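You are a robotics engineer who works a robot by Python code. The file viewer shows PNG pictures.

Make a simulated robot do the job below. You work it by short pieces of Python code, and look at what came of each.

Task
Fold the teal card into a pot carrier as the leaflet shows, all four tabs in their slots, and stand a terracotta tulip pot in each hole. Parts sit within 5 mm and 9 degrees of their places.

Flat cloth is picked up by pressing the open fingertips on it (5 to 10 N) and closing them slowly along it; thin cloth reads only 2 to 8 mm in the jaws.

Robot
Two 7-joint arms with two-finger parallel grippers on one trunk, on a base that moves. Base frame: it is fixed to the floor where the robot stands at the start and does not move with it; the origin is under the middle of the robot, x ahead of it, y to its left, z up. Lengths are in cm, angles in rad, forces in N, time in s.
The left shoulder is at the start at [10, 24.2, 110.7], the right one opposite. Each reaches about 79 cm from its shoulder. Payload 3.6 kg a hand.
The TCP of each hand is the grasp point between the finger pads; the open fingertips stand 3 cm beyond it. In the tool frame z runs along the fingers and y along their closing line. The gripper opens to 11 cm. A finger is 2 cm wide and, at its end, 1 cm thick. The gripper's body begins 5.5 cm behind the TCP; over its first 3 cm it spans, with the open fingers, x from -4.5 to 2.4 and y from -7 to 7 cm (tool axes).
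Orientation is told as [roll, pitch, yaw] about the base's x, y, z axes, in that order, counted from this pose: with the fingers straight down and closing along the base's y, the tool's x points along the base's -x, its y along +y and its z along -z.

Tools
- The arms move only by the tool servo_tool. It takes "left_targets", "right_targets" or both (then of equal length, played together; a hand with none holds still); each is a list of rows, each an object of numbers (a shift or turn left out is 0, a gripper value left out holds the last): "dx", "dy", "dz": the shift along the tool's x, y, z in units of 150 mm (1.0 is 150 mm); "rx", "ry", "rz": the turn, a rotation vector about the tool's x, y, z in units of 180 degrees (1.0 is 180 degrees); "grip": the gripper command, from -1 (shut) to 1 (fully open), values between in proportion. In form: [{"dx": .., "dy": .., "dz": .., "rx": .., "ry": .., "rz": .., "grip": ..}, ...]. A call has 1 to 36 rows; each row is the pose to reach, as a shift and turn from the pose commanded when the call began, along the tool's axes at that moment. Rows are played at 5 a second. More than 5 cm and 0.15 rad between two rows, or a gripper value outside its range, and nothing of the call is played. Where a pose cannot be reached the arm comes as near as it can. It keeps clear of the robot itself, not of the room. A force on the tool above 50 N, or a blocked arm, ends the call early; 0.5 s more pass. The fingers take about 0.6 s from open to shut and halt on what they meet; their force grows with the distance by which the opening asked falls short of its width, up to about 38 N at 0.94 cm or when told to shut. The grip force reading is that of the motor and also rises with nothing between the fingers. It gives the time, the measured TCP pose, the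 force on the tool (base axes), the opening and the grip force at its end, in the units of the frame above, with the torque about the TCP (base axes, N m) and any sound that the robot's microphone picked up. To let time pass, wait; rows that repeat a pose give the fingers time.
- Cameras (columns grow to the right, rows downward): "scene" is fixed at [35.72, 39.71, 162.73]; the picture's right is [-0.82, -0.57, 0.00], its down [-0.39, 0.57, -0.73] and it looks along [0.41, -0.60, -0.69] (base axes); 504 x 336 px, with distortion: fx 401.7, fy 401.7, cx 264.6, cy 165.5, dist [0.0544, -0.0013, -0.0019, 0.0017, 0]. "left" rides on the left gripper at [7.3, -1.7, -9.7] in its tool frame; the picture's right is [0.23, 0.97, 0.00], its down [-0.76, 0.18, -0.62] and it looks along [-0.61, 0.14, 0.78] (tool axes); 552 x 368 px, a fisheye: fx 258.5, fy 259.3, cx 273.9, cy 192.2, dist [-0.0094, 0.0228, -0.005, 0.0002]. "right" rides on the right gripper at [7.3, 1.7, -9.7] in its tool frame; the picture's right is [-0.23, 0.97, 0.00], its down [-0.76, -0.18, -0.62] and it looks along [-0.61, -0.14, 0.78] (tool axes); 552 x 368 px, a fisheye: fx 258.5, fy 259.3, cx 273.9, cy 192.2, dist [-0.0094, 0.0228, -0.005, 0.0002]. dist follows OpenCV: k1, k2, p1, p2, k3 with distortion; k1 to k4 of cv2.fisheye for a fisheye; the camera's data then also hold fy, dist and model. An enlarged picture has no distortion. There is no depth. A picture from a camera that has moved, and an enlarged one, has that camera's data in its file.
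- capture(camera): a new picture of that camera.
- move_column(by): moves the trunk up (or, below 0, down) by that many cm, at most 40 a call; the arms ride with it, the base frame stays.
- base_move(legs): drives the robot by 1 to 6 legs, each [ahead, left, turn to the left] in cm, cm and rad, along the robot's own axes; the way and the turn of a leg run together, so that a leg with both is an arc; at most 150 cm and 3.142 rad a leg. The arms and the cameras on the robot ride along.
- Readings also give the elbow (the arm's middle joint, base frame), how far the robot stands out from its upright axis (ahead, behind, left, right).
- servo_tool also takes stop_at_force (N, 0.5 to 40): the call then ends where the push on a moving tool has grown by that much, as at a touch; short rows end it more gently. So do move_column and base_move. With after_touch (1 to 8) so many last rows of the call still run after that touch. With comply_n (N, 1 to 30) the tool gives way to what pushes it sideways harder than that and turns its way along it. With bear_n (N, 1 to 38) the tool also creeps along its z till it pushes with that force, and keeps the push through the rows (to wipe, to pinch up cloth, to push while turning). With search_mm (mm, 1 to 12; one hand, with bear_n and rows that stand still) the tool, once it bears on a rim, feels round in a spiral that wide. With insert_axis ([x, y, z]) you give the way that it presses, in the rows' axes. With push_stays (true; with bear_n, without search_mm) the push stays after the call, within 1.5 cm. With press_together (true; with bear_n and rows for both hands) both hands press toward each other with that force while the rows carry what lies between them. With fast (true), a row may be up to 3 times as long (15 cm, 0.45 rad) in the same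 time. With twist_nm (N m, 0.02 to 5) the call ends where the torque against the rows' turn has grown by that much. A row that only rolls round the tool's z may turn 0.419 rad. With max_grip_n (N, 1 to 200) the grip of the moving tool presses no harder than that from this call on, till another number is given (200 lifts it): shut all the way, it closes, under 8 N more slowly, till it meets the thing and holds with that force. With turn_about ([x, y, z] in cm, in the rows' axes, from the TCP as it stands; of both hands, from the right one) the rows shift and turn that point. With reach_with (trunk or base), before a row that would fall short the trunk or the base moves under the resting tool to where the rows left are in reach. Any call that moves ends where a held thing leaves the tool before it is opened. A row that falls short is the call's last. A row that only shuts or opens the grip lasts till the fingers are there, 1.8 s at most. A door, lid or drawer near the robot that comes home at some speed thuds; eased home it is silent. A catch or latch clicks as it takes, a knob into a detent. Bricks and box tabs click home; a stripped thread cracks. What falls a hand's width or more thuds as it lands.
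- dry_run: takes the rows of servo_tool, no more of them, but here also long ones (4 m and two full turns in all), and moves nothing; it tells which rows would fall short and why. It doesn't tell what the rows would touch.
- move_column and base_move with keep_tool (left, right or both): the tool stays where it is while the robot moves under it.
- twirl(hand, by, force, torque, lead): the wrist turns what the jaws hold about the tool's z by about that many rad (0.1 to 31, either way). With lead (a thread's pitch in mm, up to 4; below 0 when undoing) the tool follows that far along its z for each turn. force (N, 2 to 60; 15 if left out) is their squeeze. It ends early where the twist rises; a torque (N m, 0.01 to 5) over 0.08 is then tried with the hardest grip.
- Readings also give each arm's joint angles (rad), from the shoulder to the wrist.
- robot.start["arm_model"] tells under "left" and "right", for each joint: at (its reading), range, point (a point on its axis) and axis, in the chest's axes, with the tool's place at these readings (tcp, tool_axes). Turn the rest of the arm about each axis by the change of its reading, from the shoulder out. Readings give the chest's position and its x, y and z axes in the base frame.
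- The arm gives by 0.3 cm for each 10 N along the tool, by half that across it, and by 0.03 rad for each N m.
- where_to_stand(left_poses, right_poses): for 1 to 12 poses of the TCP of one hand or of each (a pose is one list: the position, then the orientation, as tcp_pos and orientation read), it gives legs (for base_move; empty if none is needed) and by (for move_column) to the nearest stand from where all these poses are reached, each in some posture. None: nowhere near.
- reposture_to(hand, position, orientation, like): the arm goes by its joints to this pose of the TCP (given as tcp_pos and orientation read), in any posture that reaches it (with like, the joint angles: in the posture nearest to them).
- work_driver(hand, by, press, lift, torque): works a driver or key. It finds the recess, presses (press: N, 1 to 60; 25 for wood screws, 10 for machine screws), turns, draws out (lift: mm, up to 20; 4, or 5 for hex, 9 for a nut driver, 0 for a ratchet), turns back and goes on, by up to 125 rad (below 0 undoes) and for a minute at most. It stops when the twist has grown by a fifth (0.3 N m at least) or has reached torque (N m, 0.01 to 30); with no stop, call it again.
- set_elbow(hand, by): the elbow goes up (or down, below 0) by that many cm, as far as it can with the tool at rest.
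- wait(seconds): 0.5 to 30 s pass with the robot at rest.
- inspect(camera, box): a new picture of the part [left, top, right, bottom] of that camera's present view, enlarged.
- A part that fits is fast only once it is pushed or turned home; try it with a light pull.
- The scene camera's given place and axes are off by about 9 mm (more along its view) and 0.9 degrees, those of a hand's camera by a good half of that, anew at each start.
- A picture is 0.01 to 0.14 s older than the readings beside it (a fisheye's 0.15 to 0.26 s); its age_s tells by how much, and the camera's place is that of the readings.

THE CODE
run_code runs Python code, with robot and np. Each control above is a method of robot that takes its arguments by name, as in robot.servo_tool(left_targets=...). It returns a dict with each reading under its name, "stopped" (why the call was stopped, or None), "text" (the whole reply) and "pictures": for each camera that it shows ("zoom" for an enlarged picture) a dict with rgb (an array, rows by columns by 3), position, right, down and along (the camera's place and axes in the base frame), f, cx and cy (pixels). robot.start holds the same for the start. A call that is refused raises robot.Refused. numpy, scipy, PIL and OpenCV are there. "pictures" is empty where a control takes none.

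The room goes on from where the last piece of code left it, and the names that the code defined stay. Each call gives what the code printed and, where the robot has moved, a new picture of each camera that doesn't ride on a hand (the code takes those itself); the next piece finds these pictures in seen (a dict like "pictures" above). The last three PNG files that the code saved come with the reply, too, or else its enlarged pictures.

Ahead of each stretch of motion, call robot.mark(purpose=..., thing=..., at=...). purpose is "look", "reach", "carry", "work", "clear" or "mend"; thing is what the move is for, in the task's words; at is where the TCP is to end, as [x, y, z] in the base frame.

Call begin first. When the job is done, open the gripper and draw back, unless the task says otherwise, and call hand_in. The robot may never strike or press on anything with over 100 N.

Request:
begin()

```text
The code runs in /workdir/runs/start0.
time_s: 0.0
left_tcp_pos: [54.62, -4.16, 113.67]
left_orientation: [0.001, 0.001, 0.085]
left_ft_force: [0.3, -0.8, -0.9]
left_moment: [-0.01, -0.03, 0.0]
left_opening: 10.99
left_grip_force: 0.0
left_joint angles: [2.176, -0.124, -1.396, 0.836, 2.738, -2.464, 2.072]
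left_elbow: [38.18, 17.42, 122.82]
right_tcp_pos: [59.91, -37.15, 115.7]
right_orientation: [-0.004, 0.0, 0.087]
right_ft_force: [0.4, -0.3, 0.1]
right_moment: [-0.02, -0.02, 0.03]
right_opening: 11.0
right_grip_force: 0.1
right_joint angles: [2.269, 0.651, -1.628, 0.88, 2.808, -2.63, 1.253]
right_elbow: [33.59, -40.85, 122.91]
trunk travel left (down, up): [-22.5, 53.8]
robot x, y, heading: [-0.21, -0.05, 0.0]
stands out: [65.1, 32.4, 30.1, 46.9]
chest position: [8.14, -0.03, 111.09]
chest axes: [[0.9746, 0.0, -0.2237], [0.0, 1.0, 0.0002], [0.2237, -0.0002, 0.9746]]
at 0 s; pictures: scene
```

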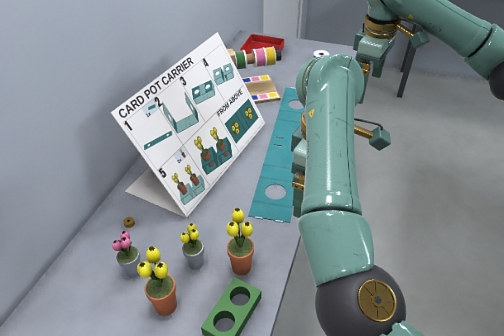

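```python
from PIL import Image
import cv2, json
print(robot.start.keys())
print({k:v for k,v in robot.start.items() if k not in('pictures','text')})
def save(p,name,scale=1):
    im=Image.fromarray(p['rgb'])
    if scale!=1: im=im.resize((int(im.width*scale),int(im.height*scale)),Image.LANCZOS)
    im.save(name)
z=robot.inspect(camera='scene',box=[100,20,290,220])
print(z['text'])
print({k:(v.shape if k=='rgb' else v) for k,v in z['pictures']['zoom'].items()})
save(z['pictures']['zoom'],'a.png')
L0=robot.capture(camera='left')['pictures']['left']
R0=robot.capture(camera='right')['pictures']['right']
save(L0,'l.png',2);save(R0,'r.png',2)
print({k:(v.shape if k=='rgb' else v) for k,v in L0.items()})
```

```text
dict_keys(['stopped', 'text', 'time_s', 'left_tcp_pos', 'left_orientation', 'left_ft_force', 'left_moment', 'left_opening', 'left_grip_force', 'left_joint angles', 'left_elbow', 'right_tcp_pos', 'right_orientation', 'right_ft_force', 'right_moment', 'right_opening', 'right_grip_force', 'right_joint angles', 'right_elbow', 'trunk travel left (down, up)', 'robot x, y, heading', 'stands out', 'chest position', 'chest axes', 'pictures', 'arm_model'])
{'stopped': None, 'time_s': 0.0, 'left_tcp_pos': [54.62, -4.16, 113.67], 'left_orientation': [0.001, 0.001, 0.085], 'left_ft_force': [0.3, -0.8, -0.9], 'left_moment': [-0.01, -0.03, 0.0], 'left_opening': 10.99, 'left_grip_force': 0.0, 'left_joint angles': [2.176, -0.124, -1.396, 0.836, 2.738, -2.464, 2.072], 'left_elbow': [38.18, 17.42, 122.82], 'right_tcp_pos': [59.91, -37.15, 115.7], 'right_orientation': [-0.004, 0.0, 0.087], 'right_ft_force': [0.4, -0.3, 0.1], 'right_moment': [-0.02, -0.02, 0.03], 'right_opening': 11.0, 'right_grip_force': 0.1, 'right_joint angles': [2.269, 0.651, -1.628, 0.88, 2.808, -2.63, 1.253], 'right_elbow':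 [33.59, -40.85, 122.91], 'trunk travel left (down, up)': [-22.5, 53.8], 'robot x, y, heading': [-0.21, -0.05, 0.0], 'stands out': [65.1, 32.4, 30.1, 46.9], 'chest position': [8.14, -0.03, 111.09], 'chest axes': [[0.9746, 0.0, -0.2237], [0.0, 1.0, 0.0002], [0.2237, -0.0002, 0.9746]], 'arm_model': {'left': {'at': [2.17695, -0.12339, -1.39609, 0.83619, 2.7379, -2.46423, 2.07188], 'range': [[-1.15192, 2.96706], [-0.40143, 2.56563], [-2.56563, 2.56563], [0.03491, 2.51327], [-2.86234, 2.86234], [-2.86234, 2.86234], [-3.00197, 3.00197]], 'point': [[1.92, 17.39, 0.01], [1.92, 24.19, 0.01], [9.55, 23.04, 5.31], [26.77, 17.51, 17.88], [32.6, 11.71, 22.96], [40.42, -4.11, 31.47], [41.64, -4.11, 26.1]], 'axis': [[0.0, -1.0, 0.0002], [-0.5703, 0.0002, 0.8215], [-0.8152, 0.123, -0.566], [0.544, -0.1726, -0.8211], [-0.399, 0.8077, -0.4341], [-0.8839, 0.3496, 0.3107], [-0.2233, 0.0, 0.9748]], 'slides': [False, False, False, False, False, False, False], 'tcp': [44.66, -4.11, 12.95], 'tool_axes': [[-0.9712, -0.0853, -0.2225], [-0.0831, 0.9964, -0.019], [0.2233, 0.0, -0.9748]]}, 'right': {'at': [2.26945, 0.65083, -1.62892, 0.87982, 2.80823, -2.63021, 1.25315], 'range': [[-1.15192, 2.96706], [-0.40143, 2.56563], [-2.56563, 2.56563], [0.03491, 2.51327], [-2.86234, 2.86234], [-2.86234, 2.86234], [-3.00197, 3.00197]], 'point': [[1.92, -17.35, 0.02], [1.92, -24.15, 0.02], [7.61, -29.82, 4.81], [22.37, -40.74, 17.01], [29.93, -41.49, 22.97], [45.08, -37.07, 34.57], [46.32, -37.07, 29.21]], 'axis': [[0.0, -1.0, 0.0002], [0.6438, -0.0002, -0.7652], [0.6088, -0.6058, 0.5123], [-0.6158, 0.0464, 0.7866], [0.7735, 0.226, 0.5922], [0.9333, -0.2006, -0.2979], [0.2246, -0.0016, -0.9745]], 'slides': [False, False, False, False, False, False, False], 'tcp': [49.35, -37.1, 16.06], 'tool_axes': [[-0.971, -0.0848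, -0.2236], [-0.0823, 0.9964, -0.0206], [0.2246, -0.0016, -0.9745]]}}}
1.67 times; it has an f, cx and cy of its own
{'position': array([ 35.72,  39.71, 162.73]), 'right': array([-0.824 , -0.5666,  0.    ]), 'down': array([-0.3891,  0.5659, -0.7268]), 'along': array([ 0.4118, -0.5989, -0.6868]), 'f': 670.9, 'cx': 367.2, 'cy': 240.7, 'age_s': 0.124, 'rgb': (332, 504, 3)}
{'position': array([ 47.39,  -6.59, 123.38]), 'right': array([-0.311 ,  0.9504,  0.0022]), 'down': array([0.7435, 0.2418, 0.6234]), 'along': array([ 0.592 ,  0.1956, -0.7819]), 'f': 258.5, 'cx': 273.9, 'cy': 192.2, 'fy': 259.3, 'dist': array([-0.0094,  0.0228, -0.005 ,  0.0002]), 'model': 'fisheye', 'age_s': 0.188, 'rgb': (368, 552, 3)}
at 0 s; pictures: a.png, l.png, r.png
```

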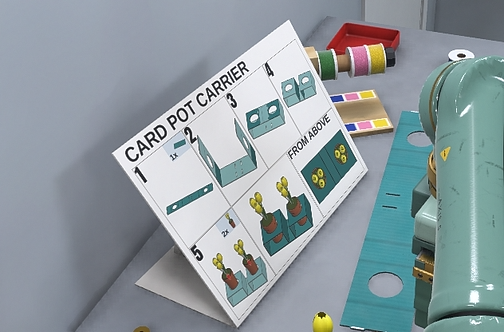

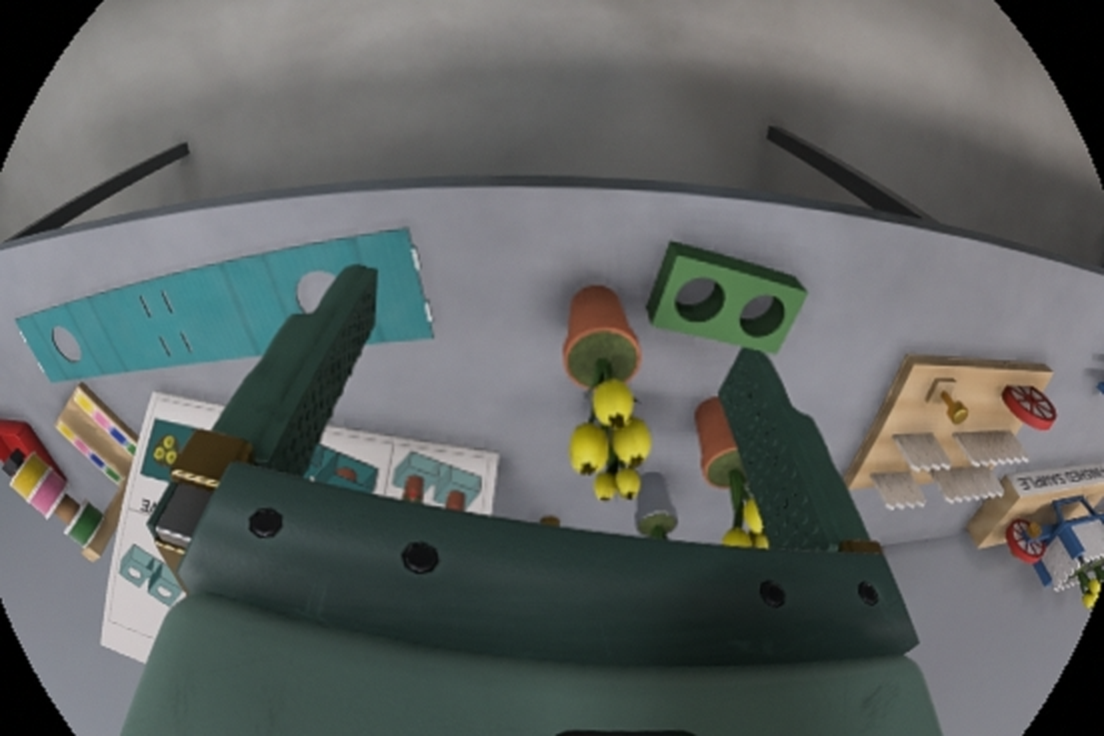

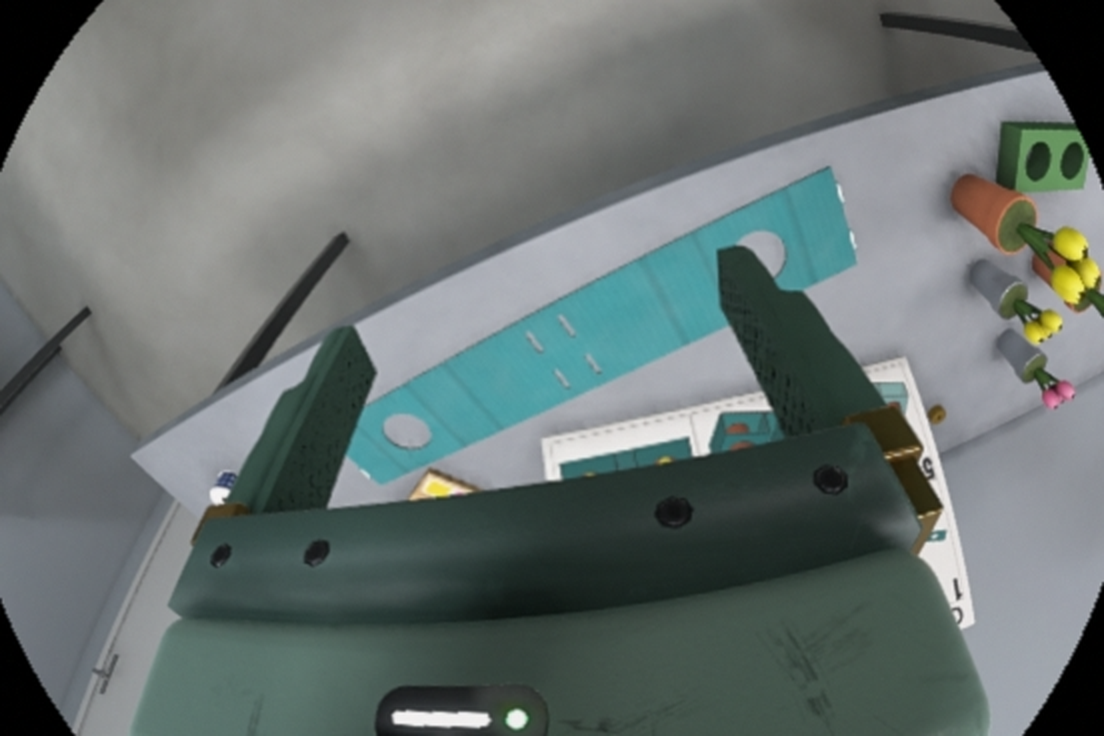

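```python
def zoom(cam,box,name,scale=2):
    z=robot.inspect(camera=cam,box=box)
    p=z['pictures']['zoom']; save(p,name,scale); return p
z1=zoom('scene',[120,85,204,155],'a.png')
z2=zoom('scene',[180,55,245,110],'b.png')
z3=zoom('scene',[160,120,250,210],'c.png')
```

```text
at 0 s; pictures: a.png, b.png, c.png
```

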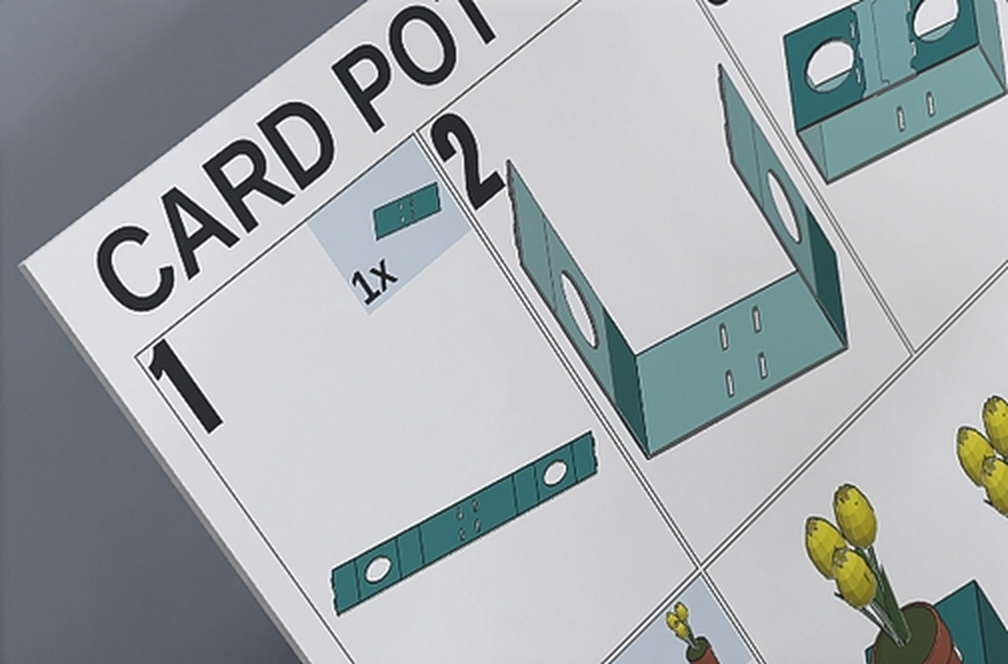

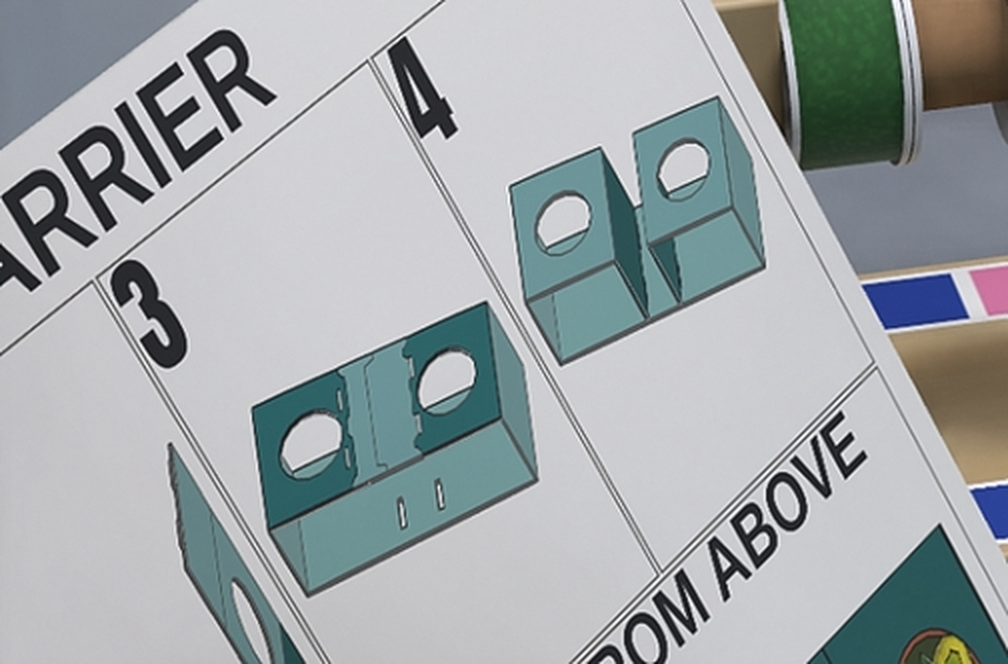

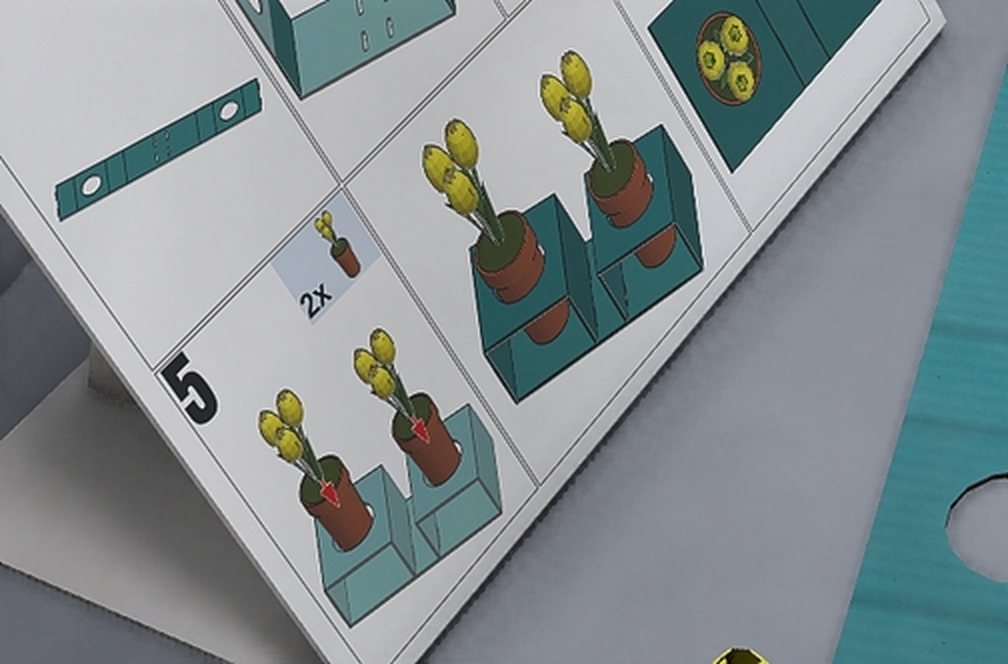

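```python
z1=zoom('scene',[225,165,315,230],'a.png')
z2=zoom('scene',[245,110,315,170],'b.png')
z3=zoom('scene',[255,70,325,125],'c.png')
```

```text
at 0 s; pictures: a.png, b.png, c.png
```

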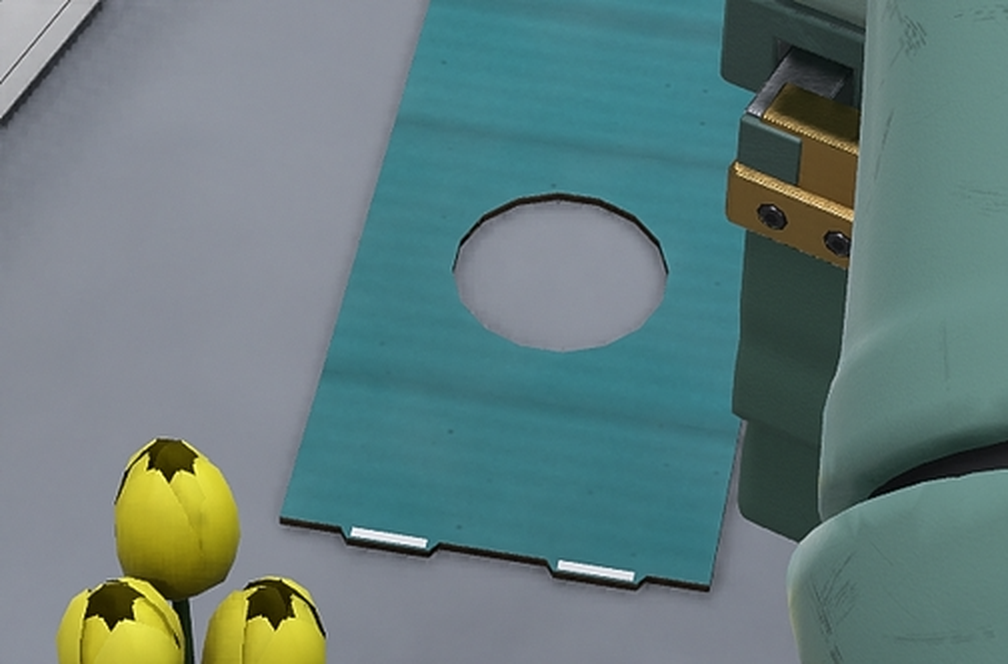

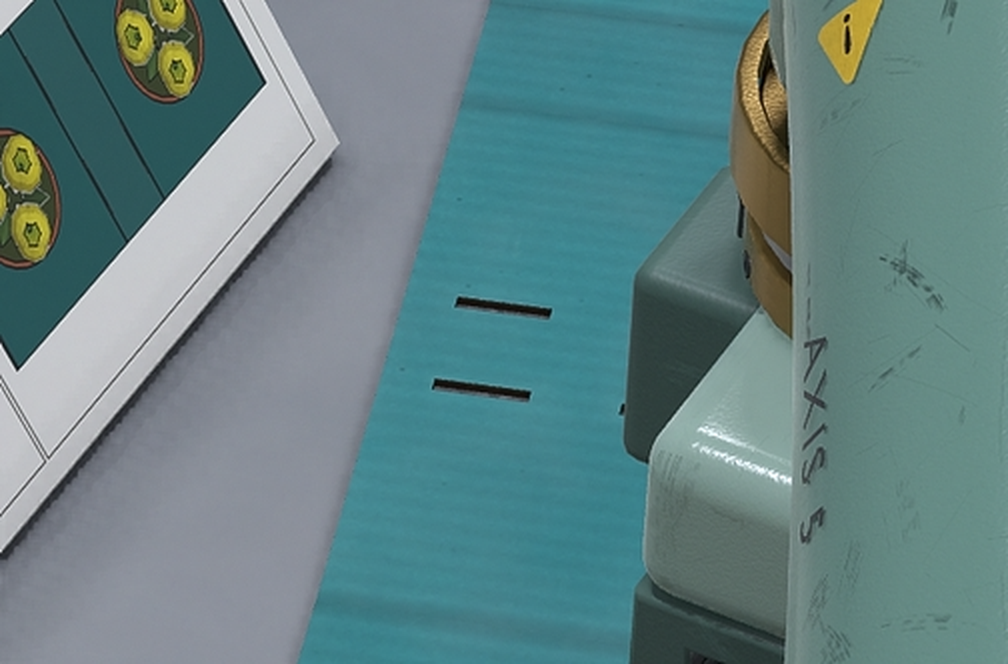

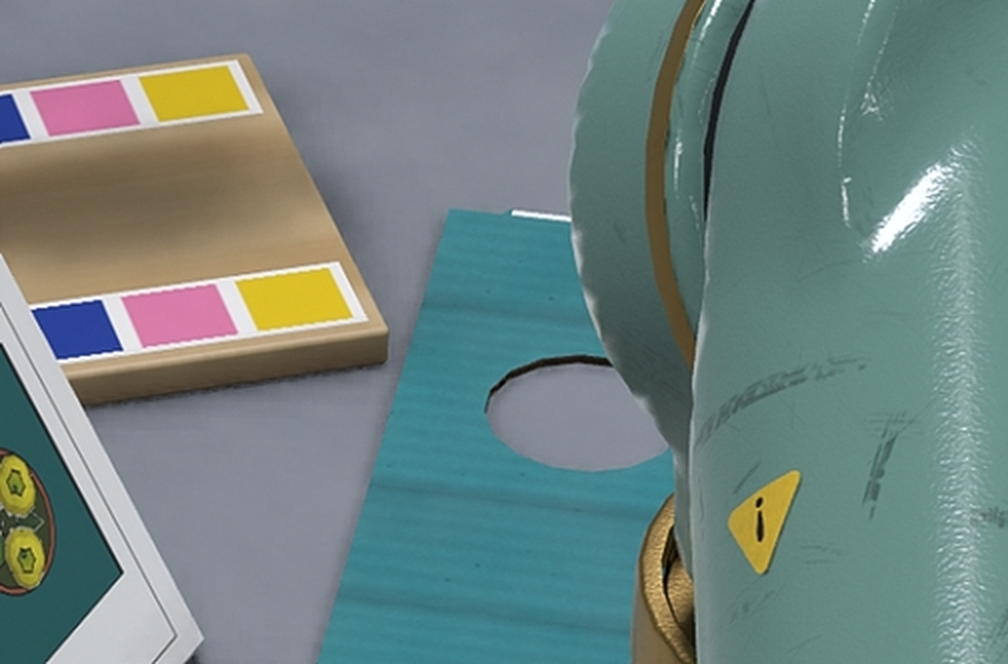

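```python
zl1=zoom('left',[125,100,235,185],'a.png')
zr1=zoom('right',[335,70,445,160],'b.png')
zr2=zoom('right',[235,125,345,210],'c.png')
for p in (zl1,zr1,zr2): print({k:(v.shape if k=='rgb' else v) for k,v in p.items()})
```

```text
{'position': array([ 47.39,  -6.59, 123.38]), 'right': array([-0.311 ,  0.9504,  0.0022]), 'down': array([0.7435, 0.2418, 0.6234]), 'along': array([ 0.592 ,  0.1956, -0.7819]), 'f': 1038.3, 'cx': 709.6, 'cy': 509.3, 'age_s': 0.188, 'rgb': (552, 552, 3)}
{'position': array([ 52.57, -35.98, 125.41]), 'right': array([ 0.1431,  0.9897, -0.0011]), 'down': array([ 0.7732, -0.1112,  0.6243]), 'along': array([ 0.6177, -0.0902, -0.7813]), 'f': 898.2, 'cx': -217.8, 'cy': 606.9, 'age_s': 0.214, 'rgb': (552, 552, 3)}
{'position': array([ 52.57, -35.98, 125.41]), 'right': array([ 0.1431,  0.9897, -0.0011]), 'down': array([ 0.7732, -0.1112,  0.6243]), 'along': array([ 0.6177, -0.0902, -0.7813]), 'f': 1242.4, 'cx': 192.9, 'cy': 401.4, 'age_s': 0.214, 'rgb': (552, 552, 3)}
at 0 s; pictures: a.png, b.png, c.png
```

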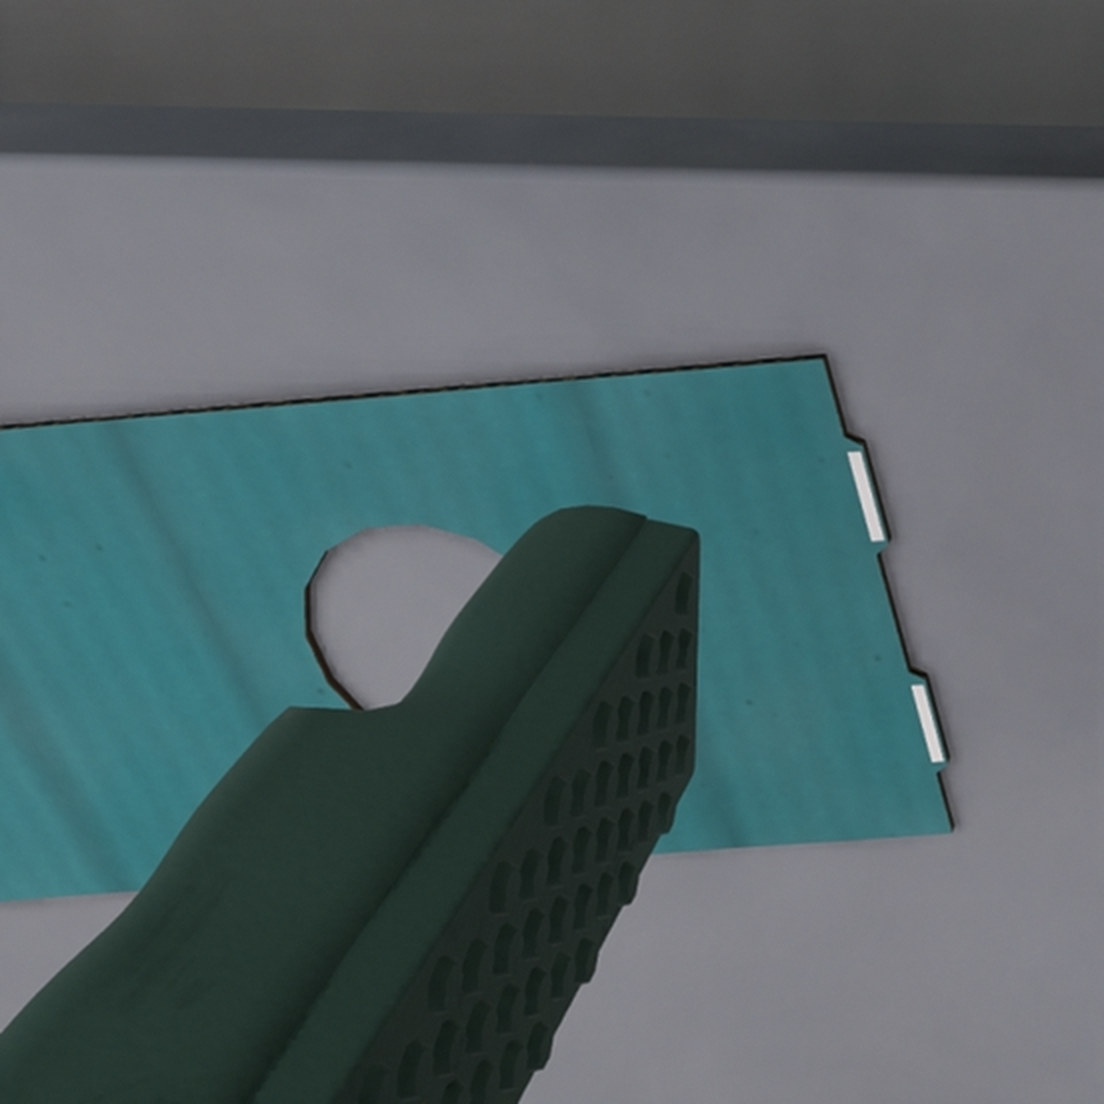

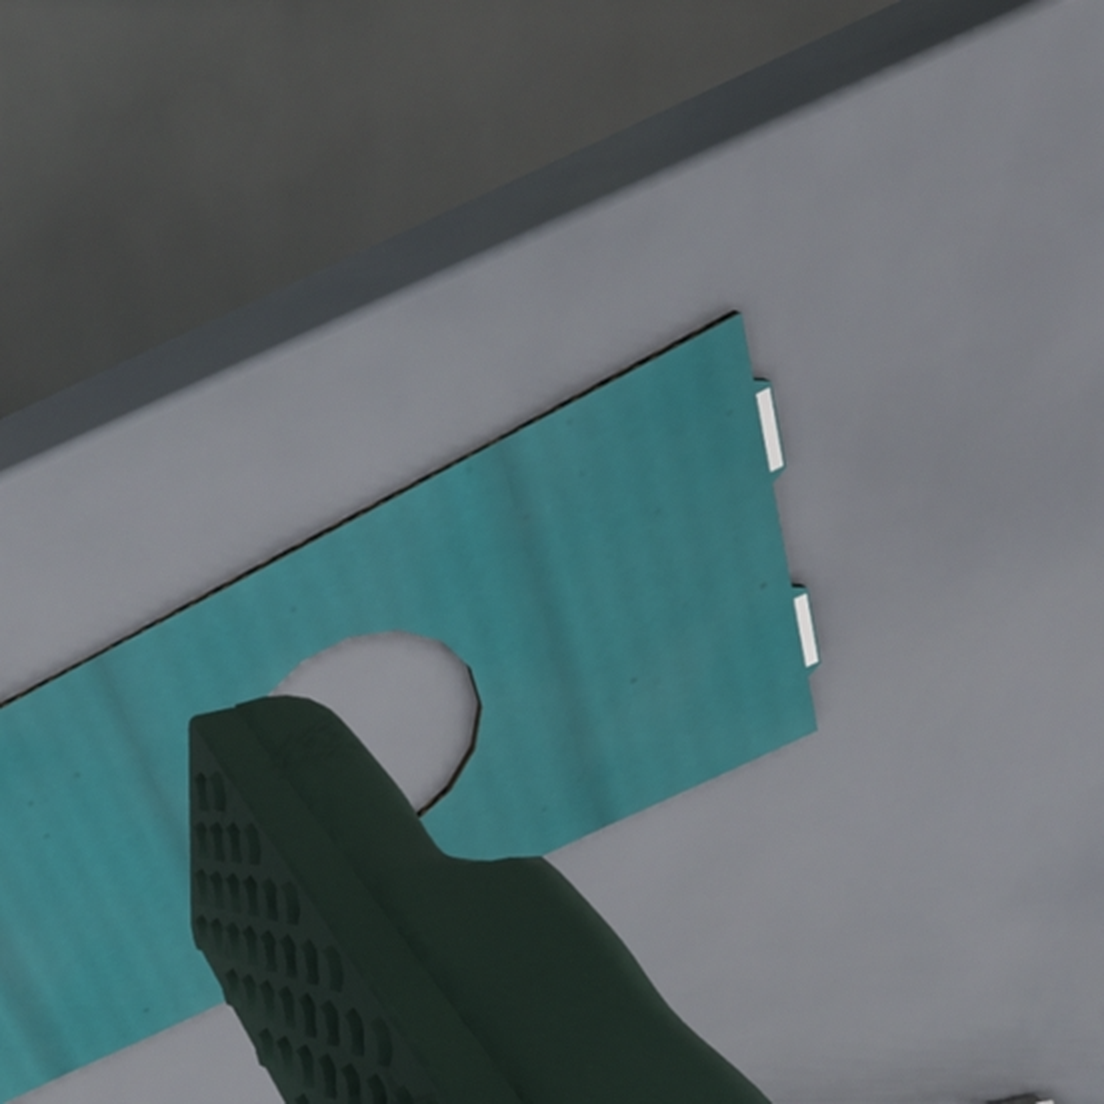

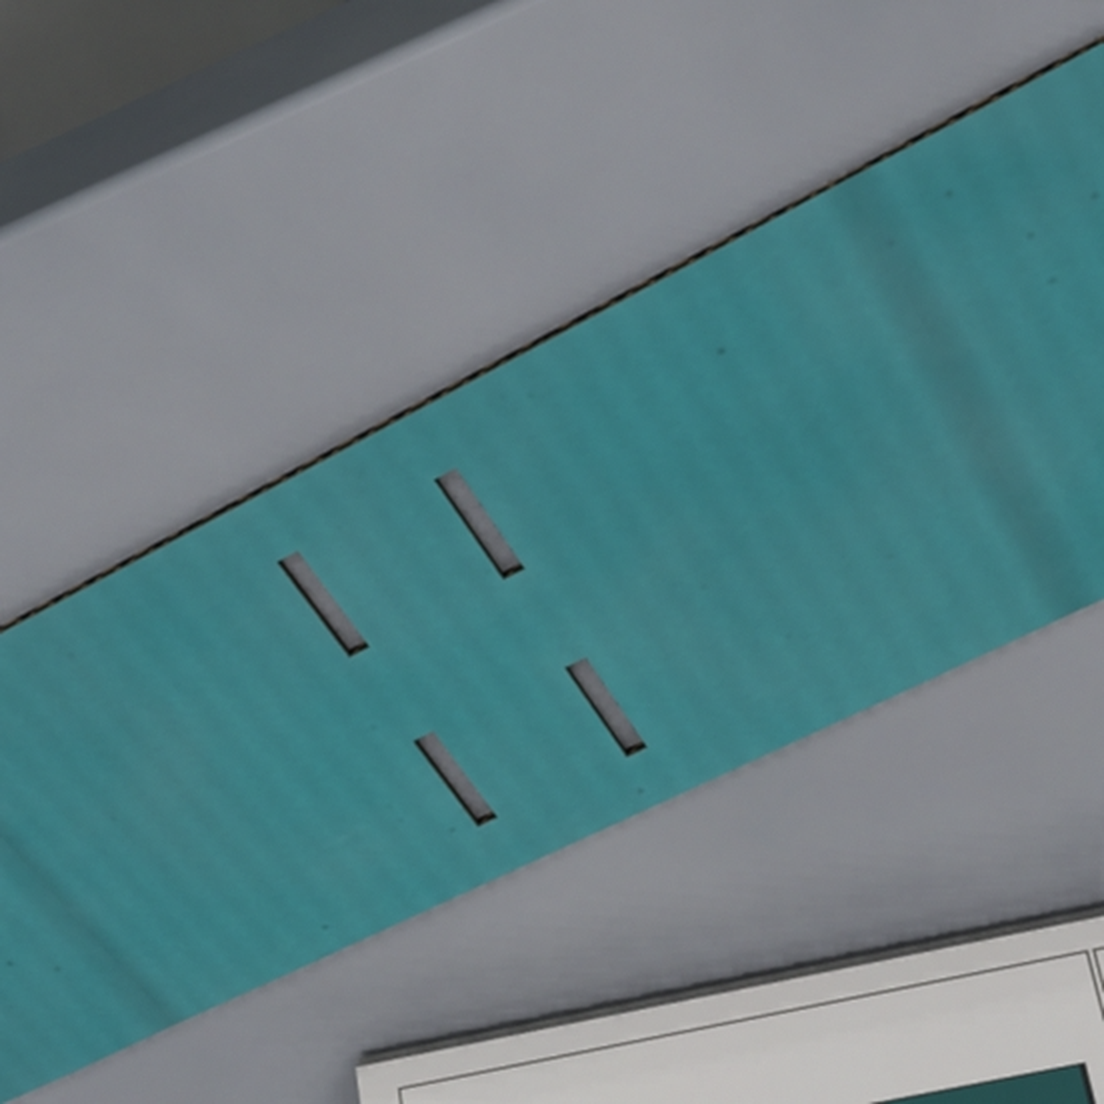

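```python
def ray(p,u,v,s=2):
    u=(u+0.5)/s-0.5; v=(v+0.5)/s-0.5
    fx=p['f']; fy=p.get('fy',fx)
    if p.get('model')=='fisheye':
        xd=(u-p['cx'])/fx; yd=(v-p['cy'])/fy; td=np.hypot(xd,yd); t=td;k=p['dist']
        for i in range(30):
            t=td/(1+k[0]*t**2+k[1]*t**4+k[2]*t**6+k[3]*t**8)
        d=np.array([np.sin(t)*xd/td,np.sin(t)*yd/td,np.cos(t)])
    elif 'dist' in p:
        K=np.array([[fx,0,p['cx']],[0,fy,p['cy']],[0,0,1]])
        q=cv2.undistortPoints(np.array([[[u,v]]],float),K,np.array(p['dist'],float))[0,0]; d=np.array([q[0],q[1],1])
    else:
        d=np.array([(u-p['cx'])/fx,(v-p['cy'])/fy,1])
    w=d[0]*np.array(p['right'])+d[1]*np.array(p['down'])+d[2]*np.array(p['along'])
    return np.array(p['position'],float),w/np.linalg.norm(w)
def tri(*rays):
    A=np.zeros((3,3));b=np.zeros(3)
    for o,d in rays:
        M=np.eye(3)-np.outer(d,d);A+=M;b+=M@o
    x=np.linalg.solve(A,b)
    return x,[float(np.linalg.norm(np.cross(x-o,d)).round(2)) for o,d in rays]
def onz(r,z):
    o,d=r; return o+d*(z-o[2])/d[2]
np.set_printoptions(precision=2,suppress=True)
a=[ray(zl1,824,357),ray(zr1,739,316),ray(z1,709,585)]
b=[ray(zl1,950,829),ray(zr1,817,729),ray(z1,280,517)]
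for q in (a,b):
    print(tri(*q),tri(*q[:2]),tri(*q[1:]),tri(q[0],q[2]))
zl2=zoom('left',[55,130,120,190],'a.png')
zr3=zoom('right',[160,175,260,250],'b.png')
zl3=zoom('left',[0,140,65,200],'c.png')
```

```text
(array([ 64.64, -13.37,  85.99]), [0.93, 0.57, 0.88]) (array([ 65.  , -12.79,  84.08]), [0.17, 0.17]) (array([ 64.7 , -13.96,  86.27]), [0.5, 0.5]) (array([ 63.73, -12.15,  88.63]), [0.56, 0.56])
(array([74.15, -9.28, 86.01]), [0.87, 0.6, 0.89]) (array([74.86, -8.56, 84.21]), [0.22, 0.22]) (array([74.2 , -9.84, 86.19]), [0.57, 0.57]) (array([73.3 , -8.53, 87.86]), [0.64, 0.64])
at 0 s; pictures: a.png, b.png, c.png
```

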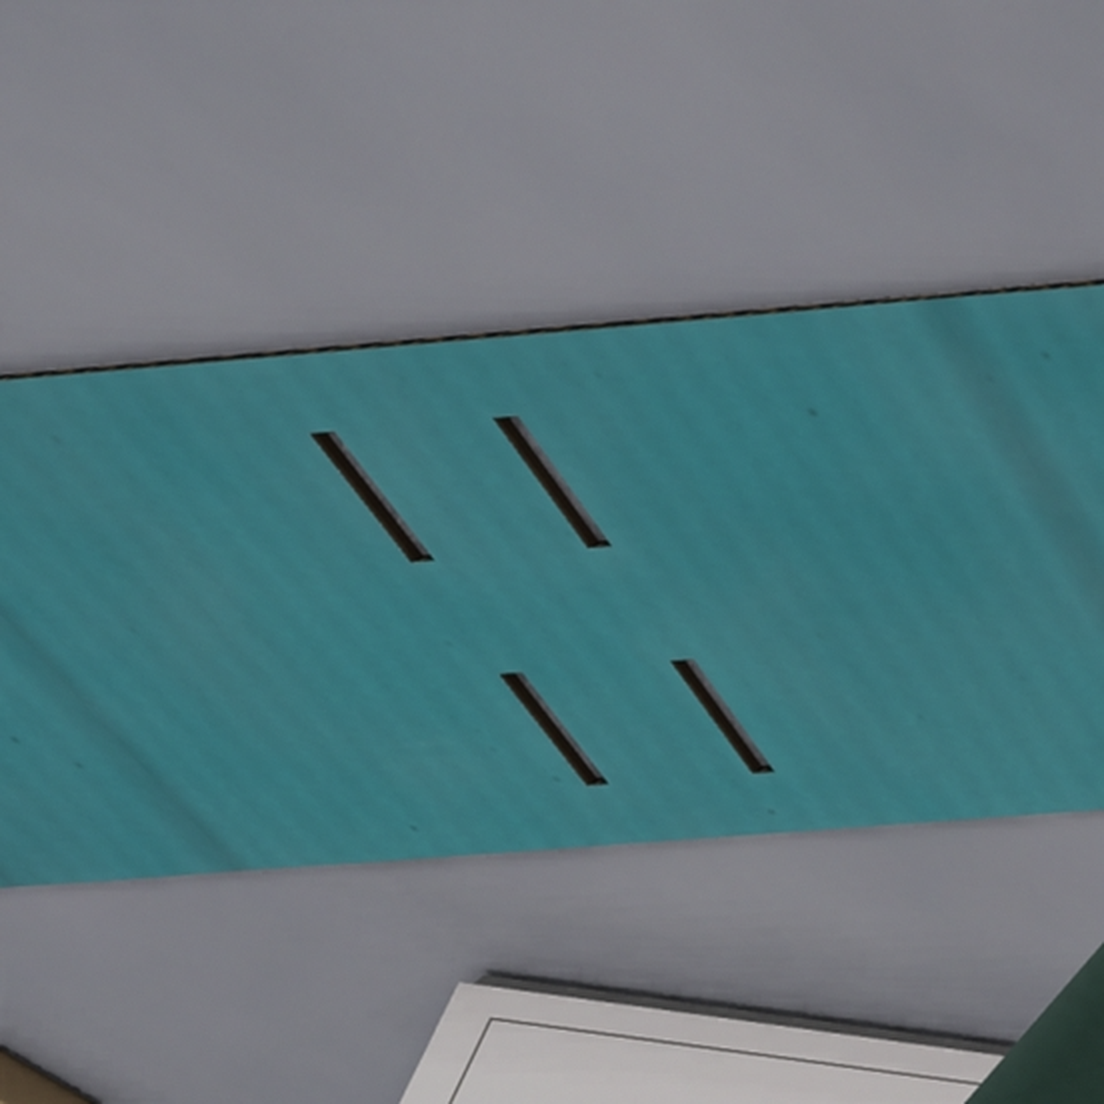

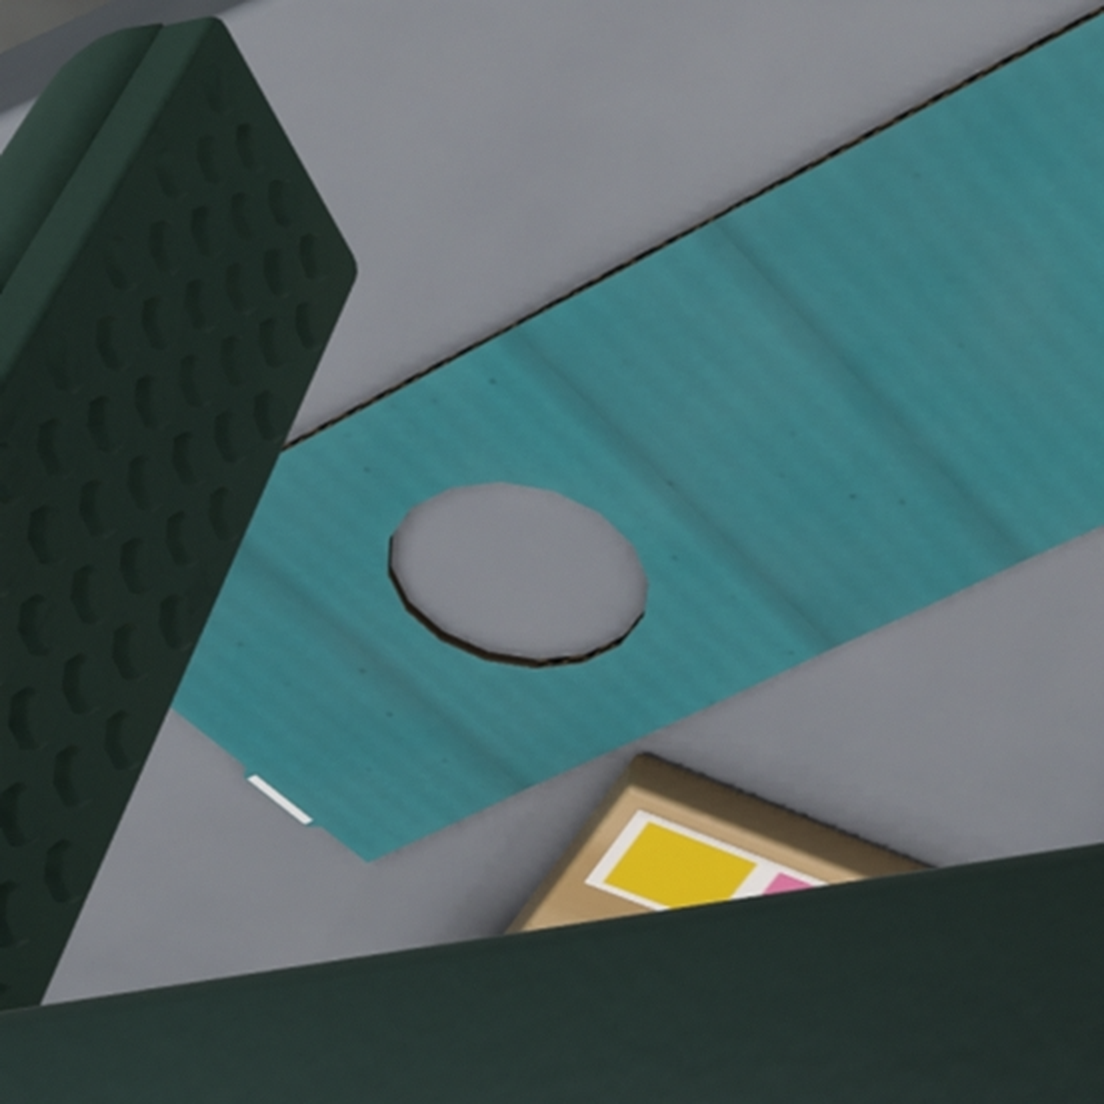

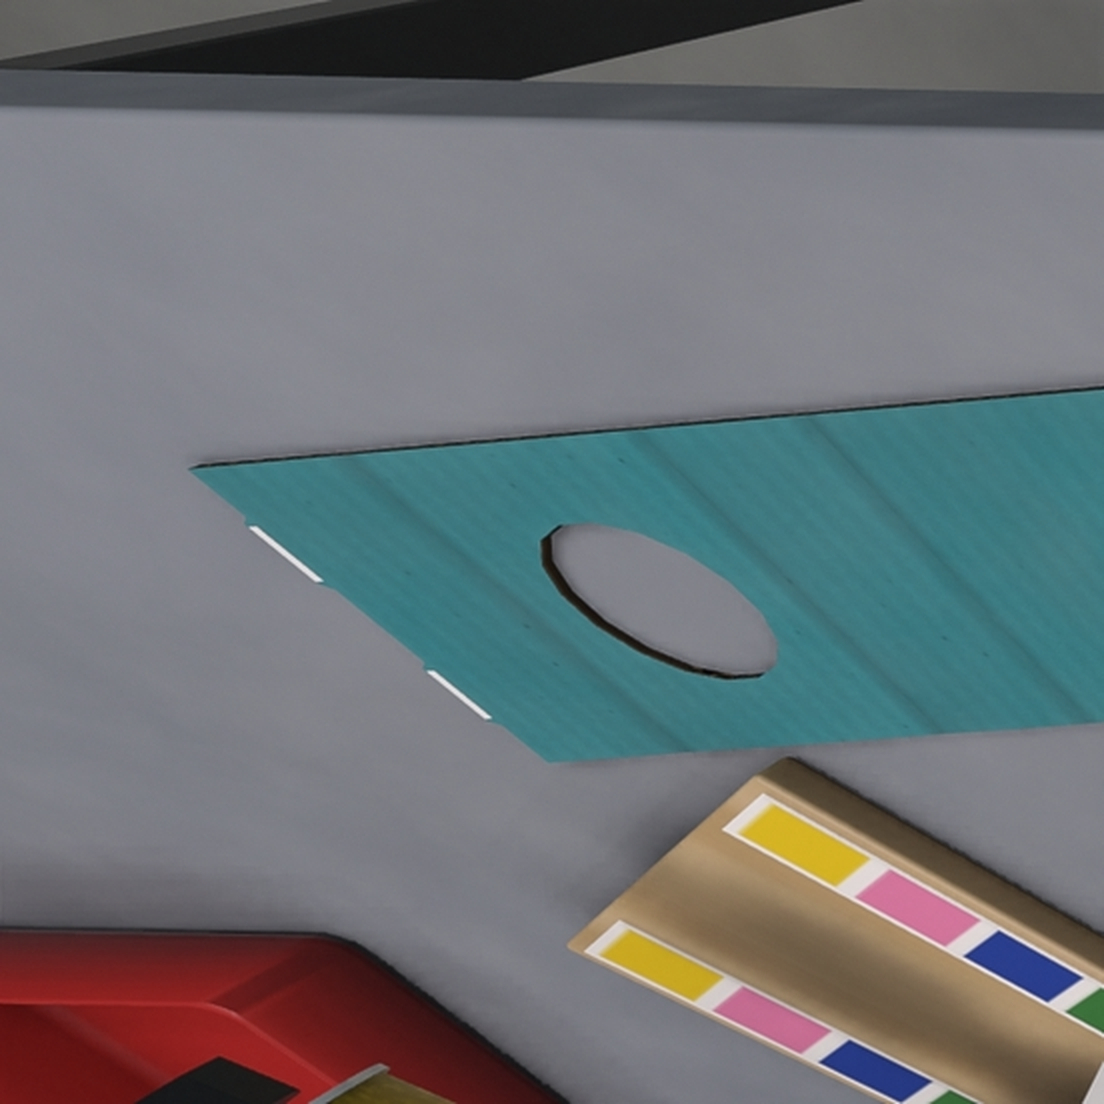

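```python
from scipy.spatial.transform import Rotation as Rot
from scipy.optimize import least_squares
obs=[]
def add(n,*items):
    for cam,p,u,v in items: obs.append((n,cam,p,u,v))
add('A',('left',zl1,824,357),('right',zr1,739,316),('scene',z1,709,585))
add('B',('left',zl1,950,829),('right',zr1,817,729),('scene',z1,280,517))
add('C',('left',zl3,549,762),('right',zr3,368,862),('scene',z3,449,209))
add('D',('left',zl3,189,468))
add('sLF',('left',zl2,722,716),('right',zr2,606,707),('scene',z2,481,390))
add('sRF',('left',zl2,554,729),('right',zr2,455,779),('scene',z2,503,307))
add('sLN',('left',zl2,552,482),('right',zr2,479,524))
add('sRN',('left',zl2,372,497),('right',zr2,323,604))
add('tLN',('left',zl1,867,496),('right',zr1,769,430),('scene',z1,596,571))
add('tLF',('left',zl1,927,723),('right',zr1,806,630),('scene',z1,389,537))
add('tRF',('left',zl3,460,694),('right',zr3,280,799))
add('tRN',('left',zl3,286,554))
CAL={c:np.zeros(6) for c in('left','right','scene')}
def campose(p,c6):
    Rc=np.array([p['right'],p['down'],p['along']],float).T
    U,_,Vt=np.linalg.svd(Rc);Rc=U@Vt
    return np.array(p['position'],float)+Rc@c6[:3], Rc@Rot.from_rotvec(c6[3:]).as_matrix()
def proj(p,c6,X,s=2):
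    o,Rc=campose(p,c6); q=(np.array(X)-o)@Rc
    fx=p['f'];fy=p.get('fy',fx)
    if p.get('model')=='fisheye':
        r=np.hypot(q[...,0],q[...,1]);t=np.arctan2(r,q[...,2]);k=p['dist']
        td=t*(1+k[0]*t**2+k[1]*t**4+k[2]*t**6+k[3]*t**8)
        x=q[...,0]/r*td;y=q[...,1]/r*td
    else:
        x=q[...,0]/q[...,2];y=q[...,1]/q[...,2]
        if 'dist' in p:
            k1,k2,p1,p2,k3=p['dist'];r2=x*x+y*y;g=1+k1*r2+k2*r2**2+k3*r2**3
            x,y=x*g+2*p1*x*y+p2*(r2+2*x*x),y*g+p1*(r2+2*y*y)+2*p2*x*y
    return np.stack([(x*fx+p['cx']+.5)*s-.5,(y*fy+p['cy']+.5)*s-.5],-1)
def model(m):
    cx,cy,cz,yaw,hl,hw,su,sv,tv=m
    U=np.array([np.cos(yaw),np.sin(yaw),0]);V=np.array([-np.sin(yaw),np.cos(yaw),0]);O=np.array([cx,cy,cz])
    f=lambda u,v:O+u*U+v*V
    return dict(A=f(-hw,hl),B=f(hw,hl),C=f(hw,-hl),D=f(-hw,-hl),sLF=f(su,sv),sRF=f(su,-sv),sLN=f(-su,sv),sRN=f(-su,-sv),tLN=f(-su,tv),tLF=f(su,tv),tRF=f(su,-tv),tRN=f(-su,-tv))
def res(x):
    P=model(x[:9]);c={'left':x[9:15],'right':x[15:21],'scene':x[21:27]}
    r=[]
    for n,cam,p,u,v in obs: r+=list((proj(p,c[cam],P[n])-[u,v])/1.5)
    for cam,k in(('left',.55),('right',.55),('scene',1)):
        r+=list(c[cam][:3]/(np.array([.5,.5,.8])*k))+list(c[cam][3:]/(0.0095*k))
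    return np.array(r)
x0=np.r_[80,-38,85,.4,30,5,2.4,1.5,30,np.zeros(18)]
s=least_squares(res,x0);np.set_printoptions(precision=3)
print(s.x[:9]);print(s.x[9:].reshape(3,6));print(s.fun.round(1))
print(np.sqrt(np.diag(np.linalg.inv(s.jac.T@s.jac)))[:9])
CAL={'left':s.x[9:15],'right':s.x[15:21],'scene':s.x[21:27]}
M0=s.x[:9]
```

```text
[ 80.613 -38.124  85.98    0.405  29.168   5.189   2.505   1.735  29.31 ]
[[-0.387 -0.16  -0.073  0.003 -0.009 -0.006]
 [ 0.241  0.144 -0.259 -0.     0.002  0.001]
 [-0.153  0.642 -0.624 -0.003  0.005 -0.001]]
[-1.6  0.9  0.4 -1.2 -0.1 -0.6  0.8  1.3 -0.5  0.4  0.2 -0.3 -0.9 -0.2
 -0.7 -0.6  0.2 -0.4 -0.5  0.9  0.4 -0.1  0.1  0.6 -0.  -0.1  0.1 -0.2
  0.3  0.4 -0.1  0.4  0.3 -0.2  0.5  0.5  0.2 -0.3  0.4  0.6 -0.4 -0.9
 -0.1 -0.3 -0.1  0.   0.8 -0.8 -0.5 -0.1 -0.1  1.   0.   0.1  0.1 -0.5
  0.6 -0.3 -1.4 -0.6 -0.2  0.5 -1.7 -1.1  0.9  0.5 -0.6 -0.1  0.4  0.3
 -0.3  1.3 -0.8 -0.3  0.5 -0.2]
[0.383 0.287 0.448 0.003 0.25  0.046 0.023 0.018 0.252]
at 0 s; pictures: none, as the robot has not moved
```

```python
from PIL import ImageDraw
class Frame:
    def __init__(s,o,yaw):
        s.o=np.array(o,float);s.yaw=yaw;s.R=Rot.from_euler('z',yaw).as_matrix()
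    def w(s,p): return s.o+np.array(p,float)@s.R.T
    def l(s,P): return (np.array(P,float)-s.o)@s.R
CF=Frame(M0[:3],M0[3])
def cray(cam,p,u,v,s=2):
    o,Rc=campose(p,CAL[cam]);q=dict(p);q['position']=o;q['right'],q['down'],q['along']=Rc.T
    return ray(q,u,v,s)
def oncard(cam,p,u,v,h=0,s=2): return CF.l(onz(cray(cam,p,u,v,s),CF.o[2]+h))
def ortho(cam,p,ur,vr,ppc,h=0,grid=1,F=None):
    F=F or CF
    us=np.arange(ur[1],ur[0],-1/ppc);vs=np.arange(vr[1],vr[0],-1/ppc)
    Vv,Uu=np.meshgrid(vs,us);X=F.w(np.stack([Uu,Vv,0*Uu+h],-1))
    q=proj(p,CAL[cam],X,1).astype(np.float32)
    im=Image.fromarray(cv2.remap(p['rgb'],q[...,0],q[...,1],cv2.INTER_CUBIC))
    d=ImageDraw.Draw(im)
    for v in range(int(np.ceil(vr[0])),int(vr[1])+1):
        if v%grid==0:
            x=(vr[1]-v)*ppc;d.line([x,0,x,12],fill='red');d.text((x+2,12),str(v),fill='yellow')
    for u in range(int(np.ceil(ur[0])),int(ur[1])+1):
        if u%grid==0:
            y=(ur[1]-u)*ppc;d.line([0,y,12,y],fill='red');d.text((14,y-5),str(u),fill='yellow')
    return im
def profile(cam,p,vr,ur):
    us=np.arange(ur[0],ur[1],.05);vs=np.arange(vr[0],vr[1],.02)
    Vv,Uu=np.meshgrid(vs,us);q=proj(p,CAL[cam],CF.w(np.stack([Uu,Vv,0*Uu],-1)),1).astype(np.float32)
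    g=cv2.remap(p['rgb'].astype(np.float32),q[...,0],q[...,1],cv2.INTER_LINEAR)[...,1:].mean((0,2))
    from scipy.ndimage import gaussian_filter1d as gf
    return vs[np.argmin(gf(g,5))]
for vr in [(-13,-9),(-18,-14),(-26,-23.2)]:
    print(profile('right',zr3,vr,(-1,4.5)),profile('left',zl3,vr,(-4,3)))
print(profile('right',zr2,(9,12),(-4,4)),profile('scene',z1,(14,17),(-3,4)),profile('scene',z1,(23,26),(-4,4)))
print('hole L',[oncard('scene',z1,*q) for q in [(453,272),(668,272),(560,193),(560,351)]])
print('hole R',[oncard('right',zr3,*q) for q in [(388,560),(648,595),(500,482),(540,668)]])
print('tab',[oncard('left',zl1,*q) for q in [(844,436),(862,445),(887,540),(877,553),(907,671),(925,679),(946,760),(936,772)]])
print('slot',[oncard('right',zr2,*q) for q in [(435,479),(455,469),(524,568),(505,578)]])
print('table edge',[oncard('left',zl1,*q,h=-.2) for q in [(0,155),(1100,178)]],[oncard('left',zl3,*q,h=-.2) for q in [(0,107),(1100,129)]])
print('leaflet corner',oncard('right',zr2,362,1052,h=-.2),oncard('right',zr2,1100,903,h=-.2),'board',oncard('right',zr3,643,752,h=-.2))
S0=robot.start['pictures']['scene']
ims=[ortho(c,p,(-20,40),(-55,70),9,h=-.2,grid=5) for c,p in(('scene',S0),('left',L0),('right',R0))]
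for i,n in zip(ims,'abc'): i.save(n+'.png')
```

```text
-10.480000000000054 -10.460000000000054
-15.480000000000054 -15.480000000000054
-24.320000000000036 -24.300000000000036
11.979999999999936 15.519999999999968 24.41999999999997
hole L [array([ 2.668, 20.535,  0.   ]), array([-2.684, 19.458,  0.   ]), array([ 0.489, 17.264,  0.   ]), array([-0.461, 22.632,  0.   ])]
hole R [array([ -1.824, -21.944,   0.   ]), array([  1.851, -17.925,   0.   ]), array([ -2.271, -18.433,   0.   ]), array([  2.352, -21.381,   0.   ])]
tab [array([-3.693, 29.188,  0.   ]), array([-3.489, 29.481,  0.   ]), array([-1.549, 29.471,  0.   ]), array([-1.296, 29.207,  0.   ]), array([ 1.306, 29.161,  0.   ]), array([ 1.518, 29.483,  0.   ]), array([ 3.439, 29.466,  0.   ]), array([ 3.709, 29.189,  0.   ])]
slot [array([-3.801,  1.528,  0.   ]), array([-3.792,  1.953,  0.   ]), array([-1.228,  1.97 ,  0.   ]), array([-1.219,  1.549,  0.   ])]
table edge [array([-9.912, 15.752, -0.2  ]), array([-7.848, 34.828, -0.2  ])] [array([-14.192, -23.307,  -0.2  ]), array([-11.388,   2.82 ,  -0.2  ])]
leaflet corner [ 8.226 -7.513 -0.2  ] [12.678  8.191 -0.2  ] board [  5.795 -21.38   -0.2  ]
at 0 s; pictures: a.png, b.png, c.png
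```

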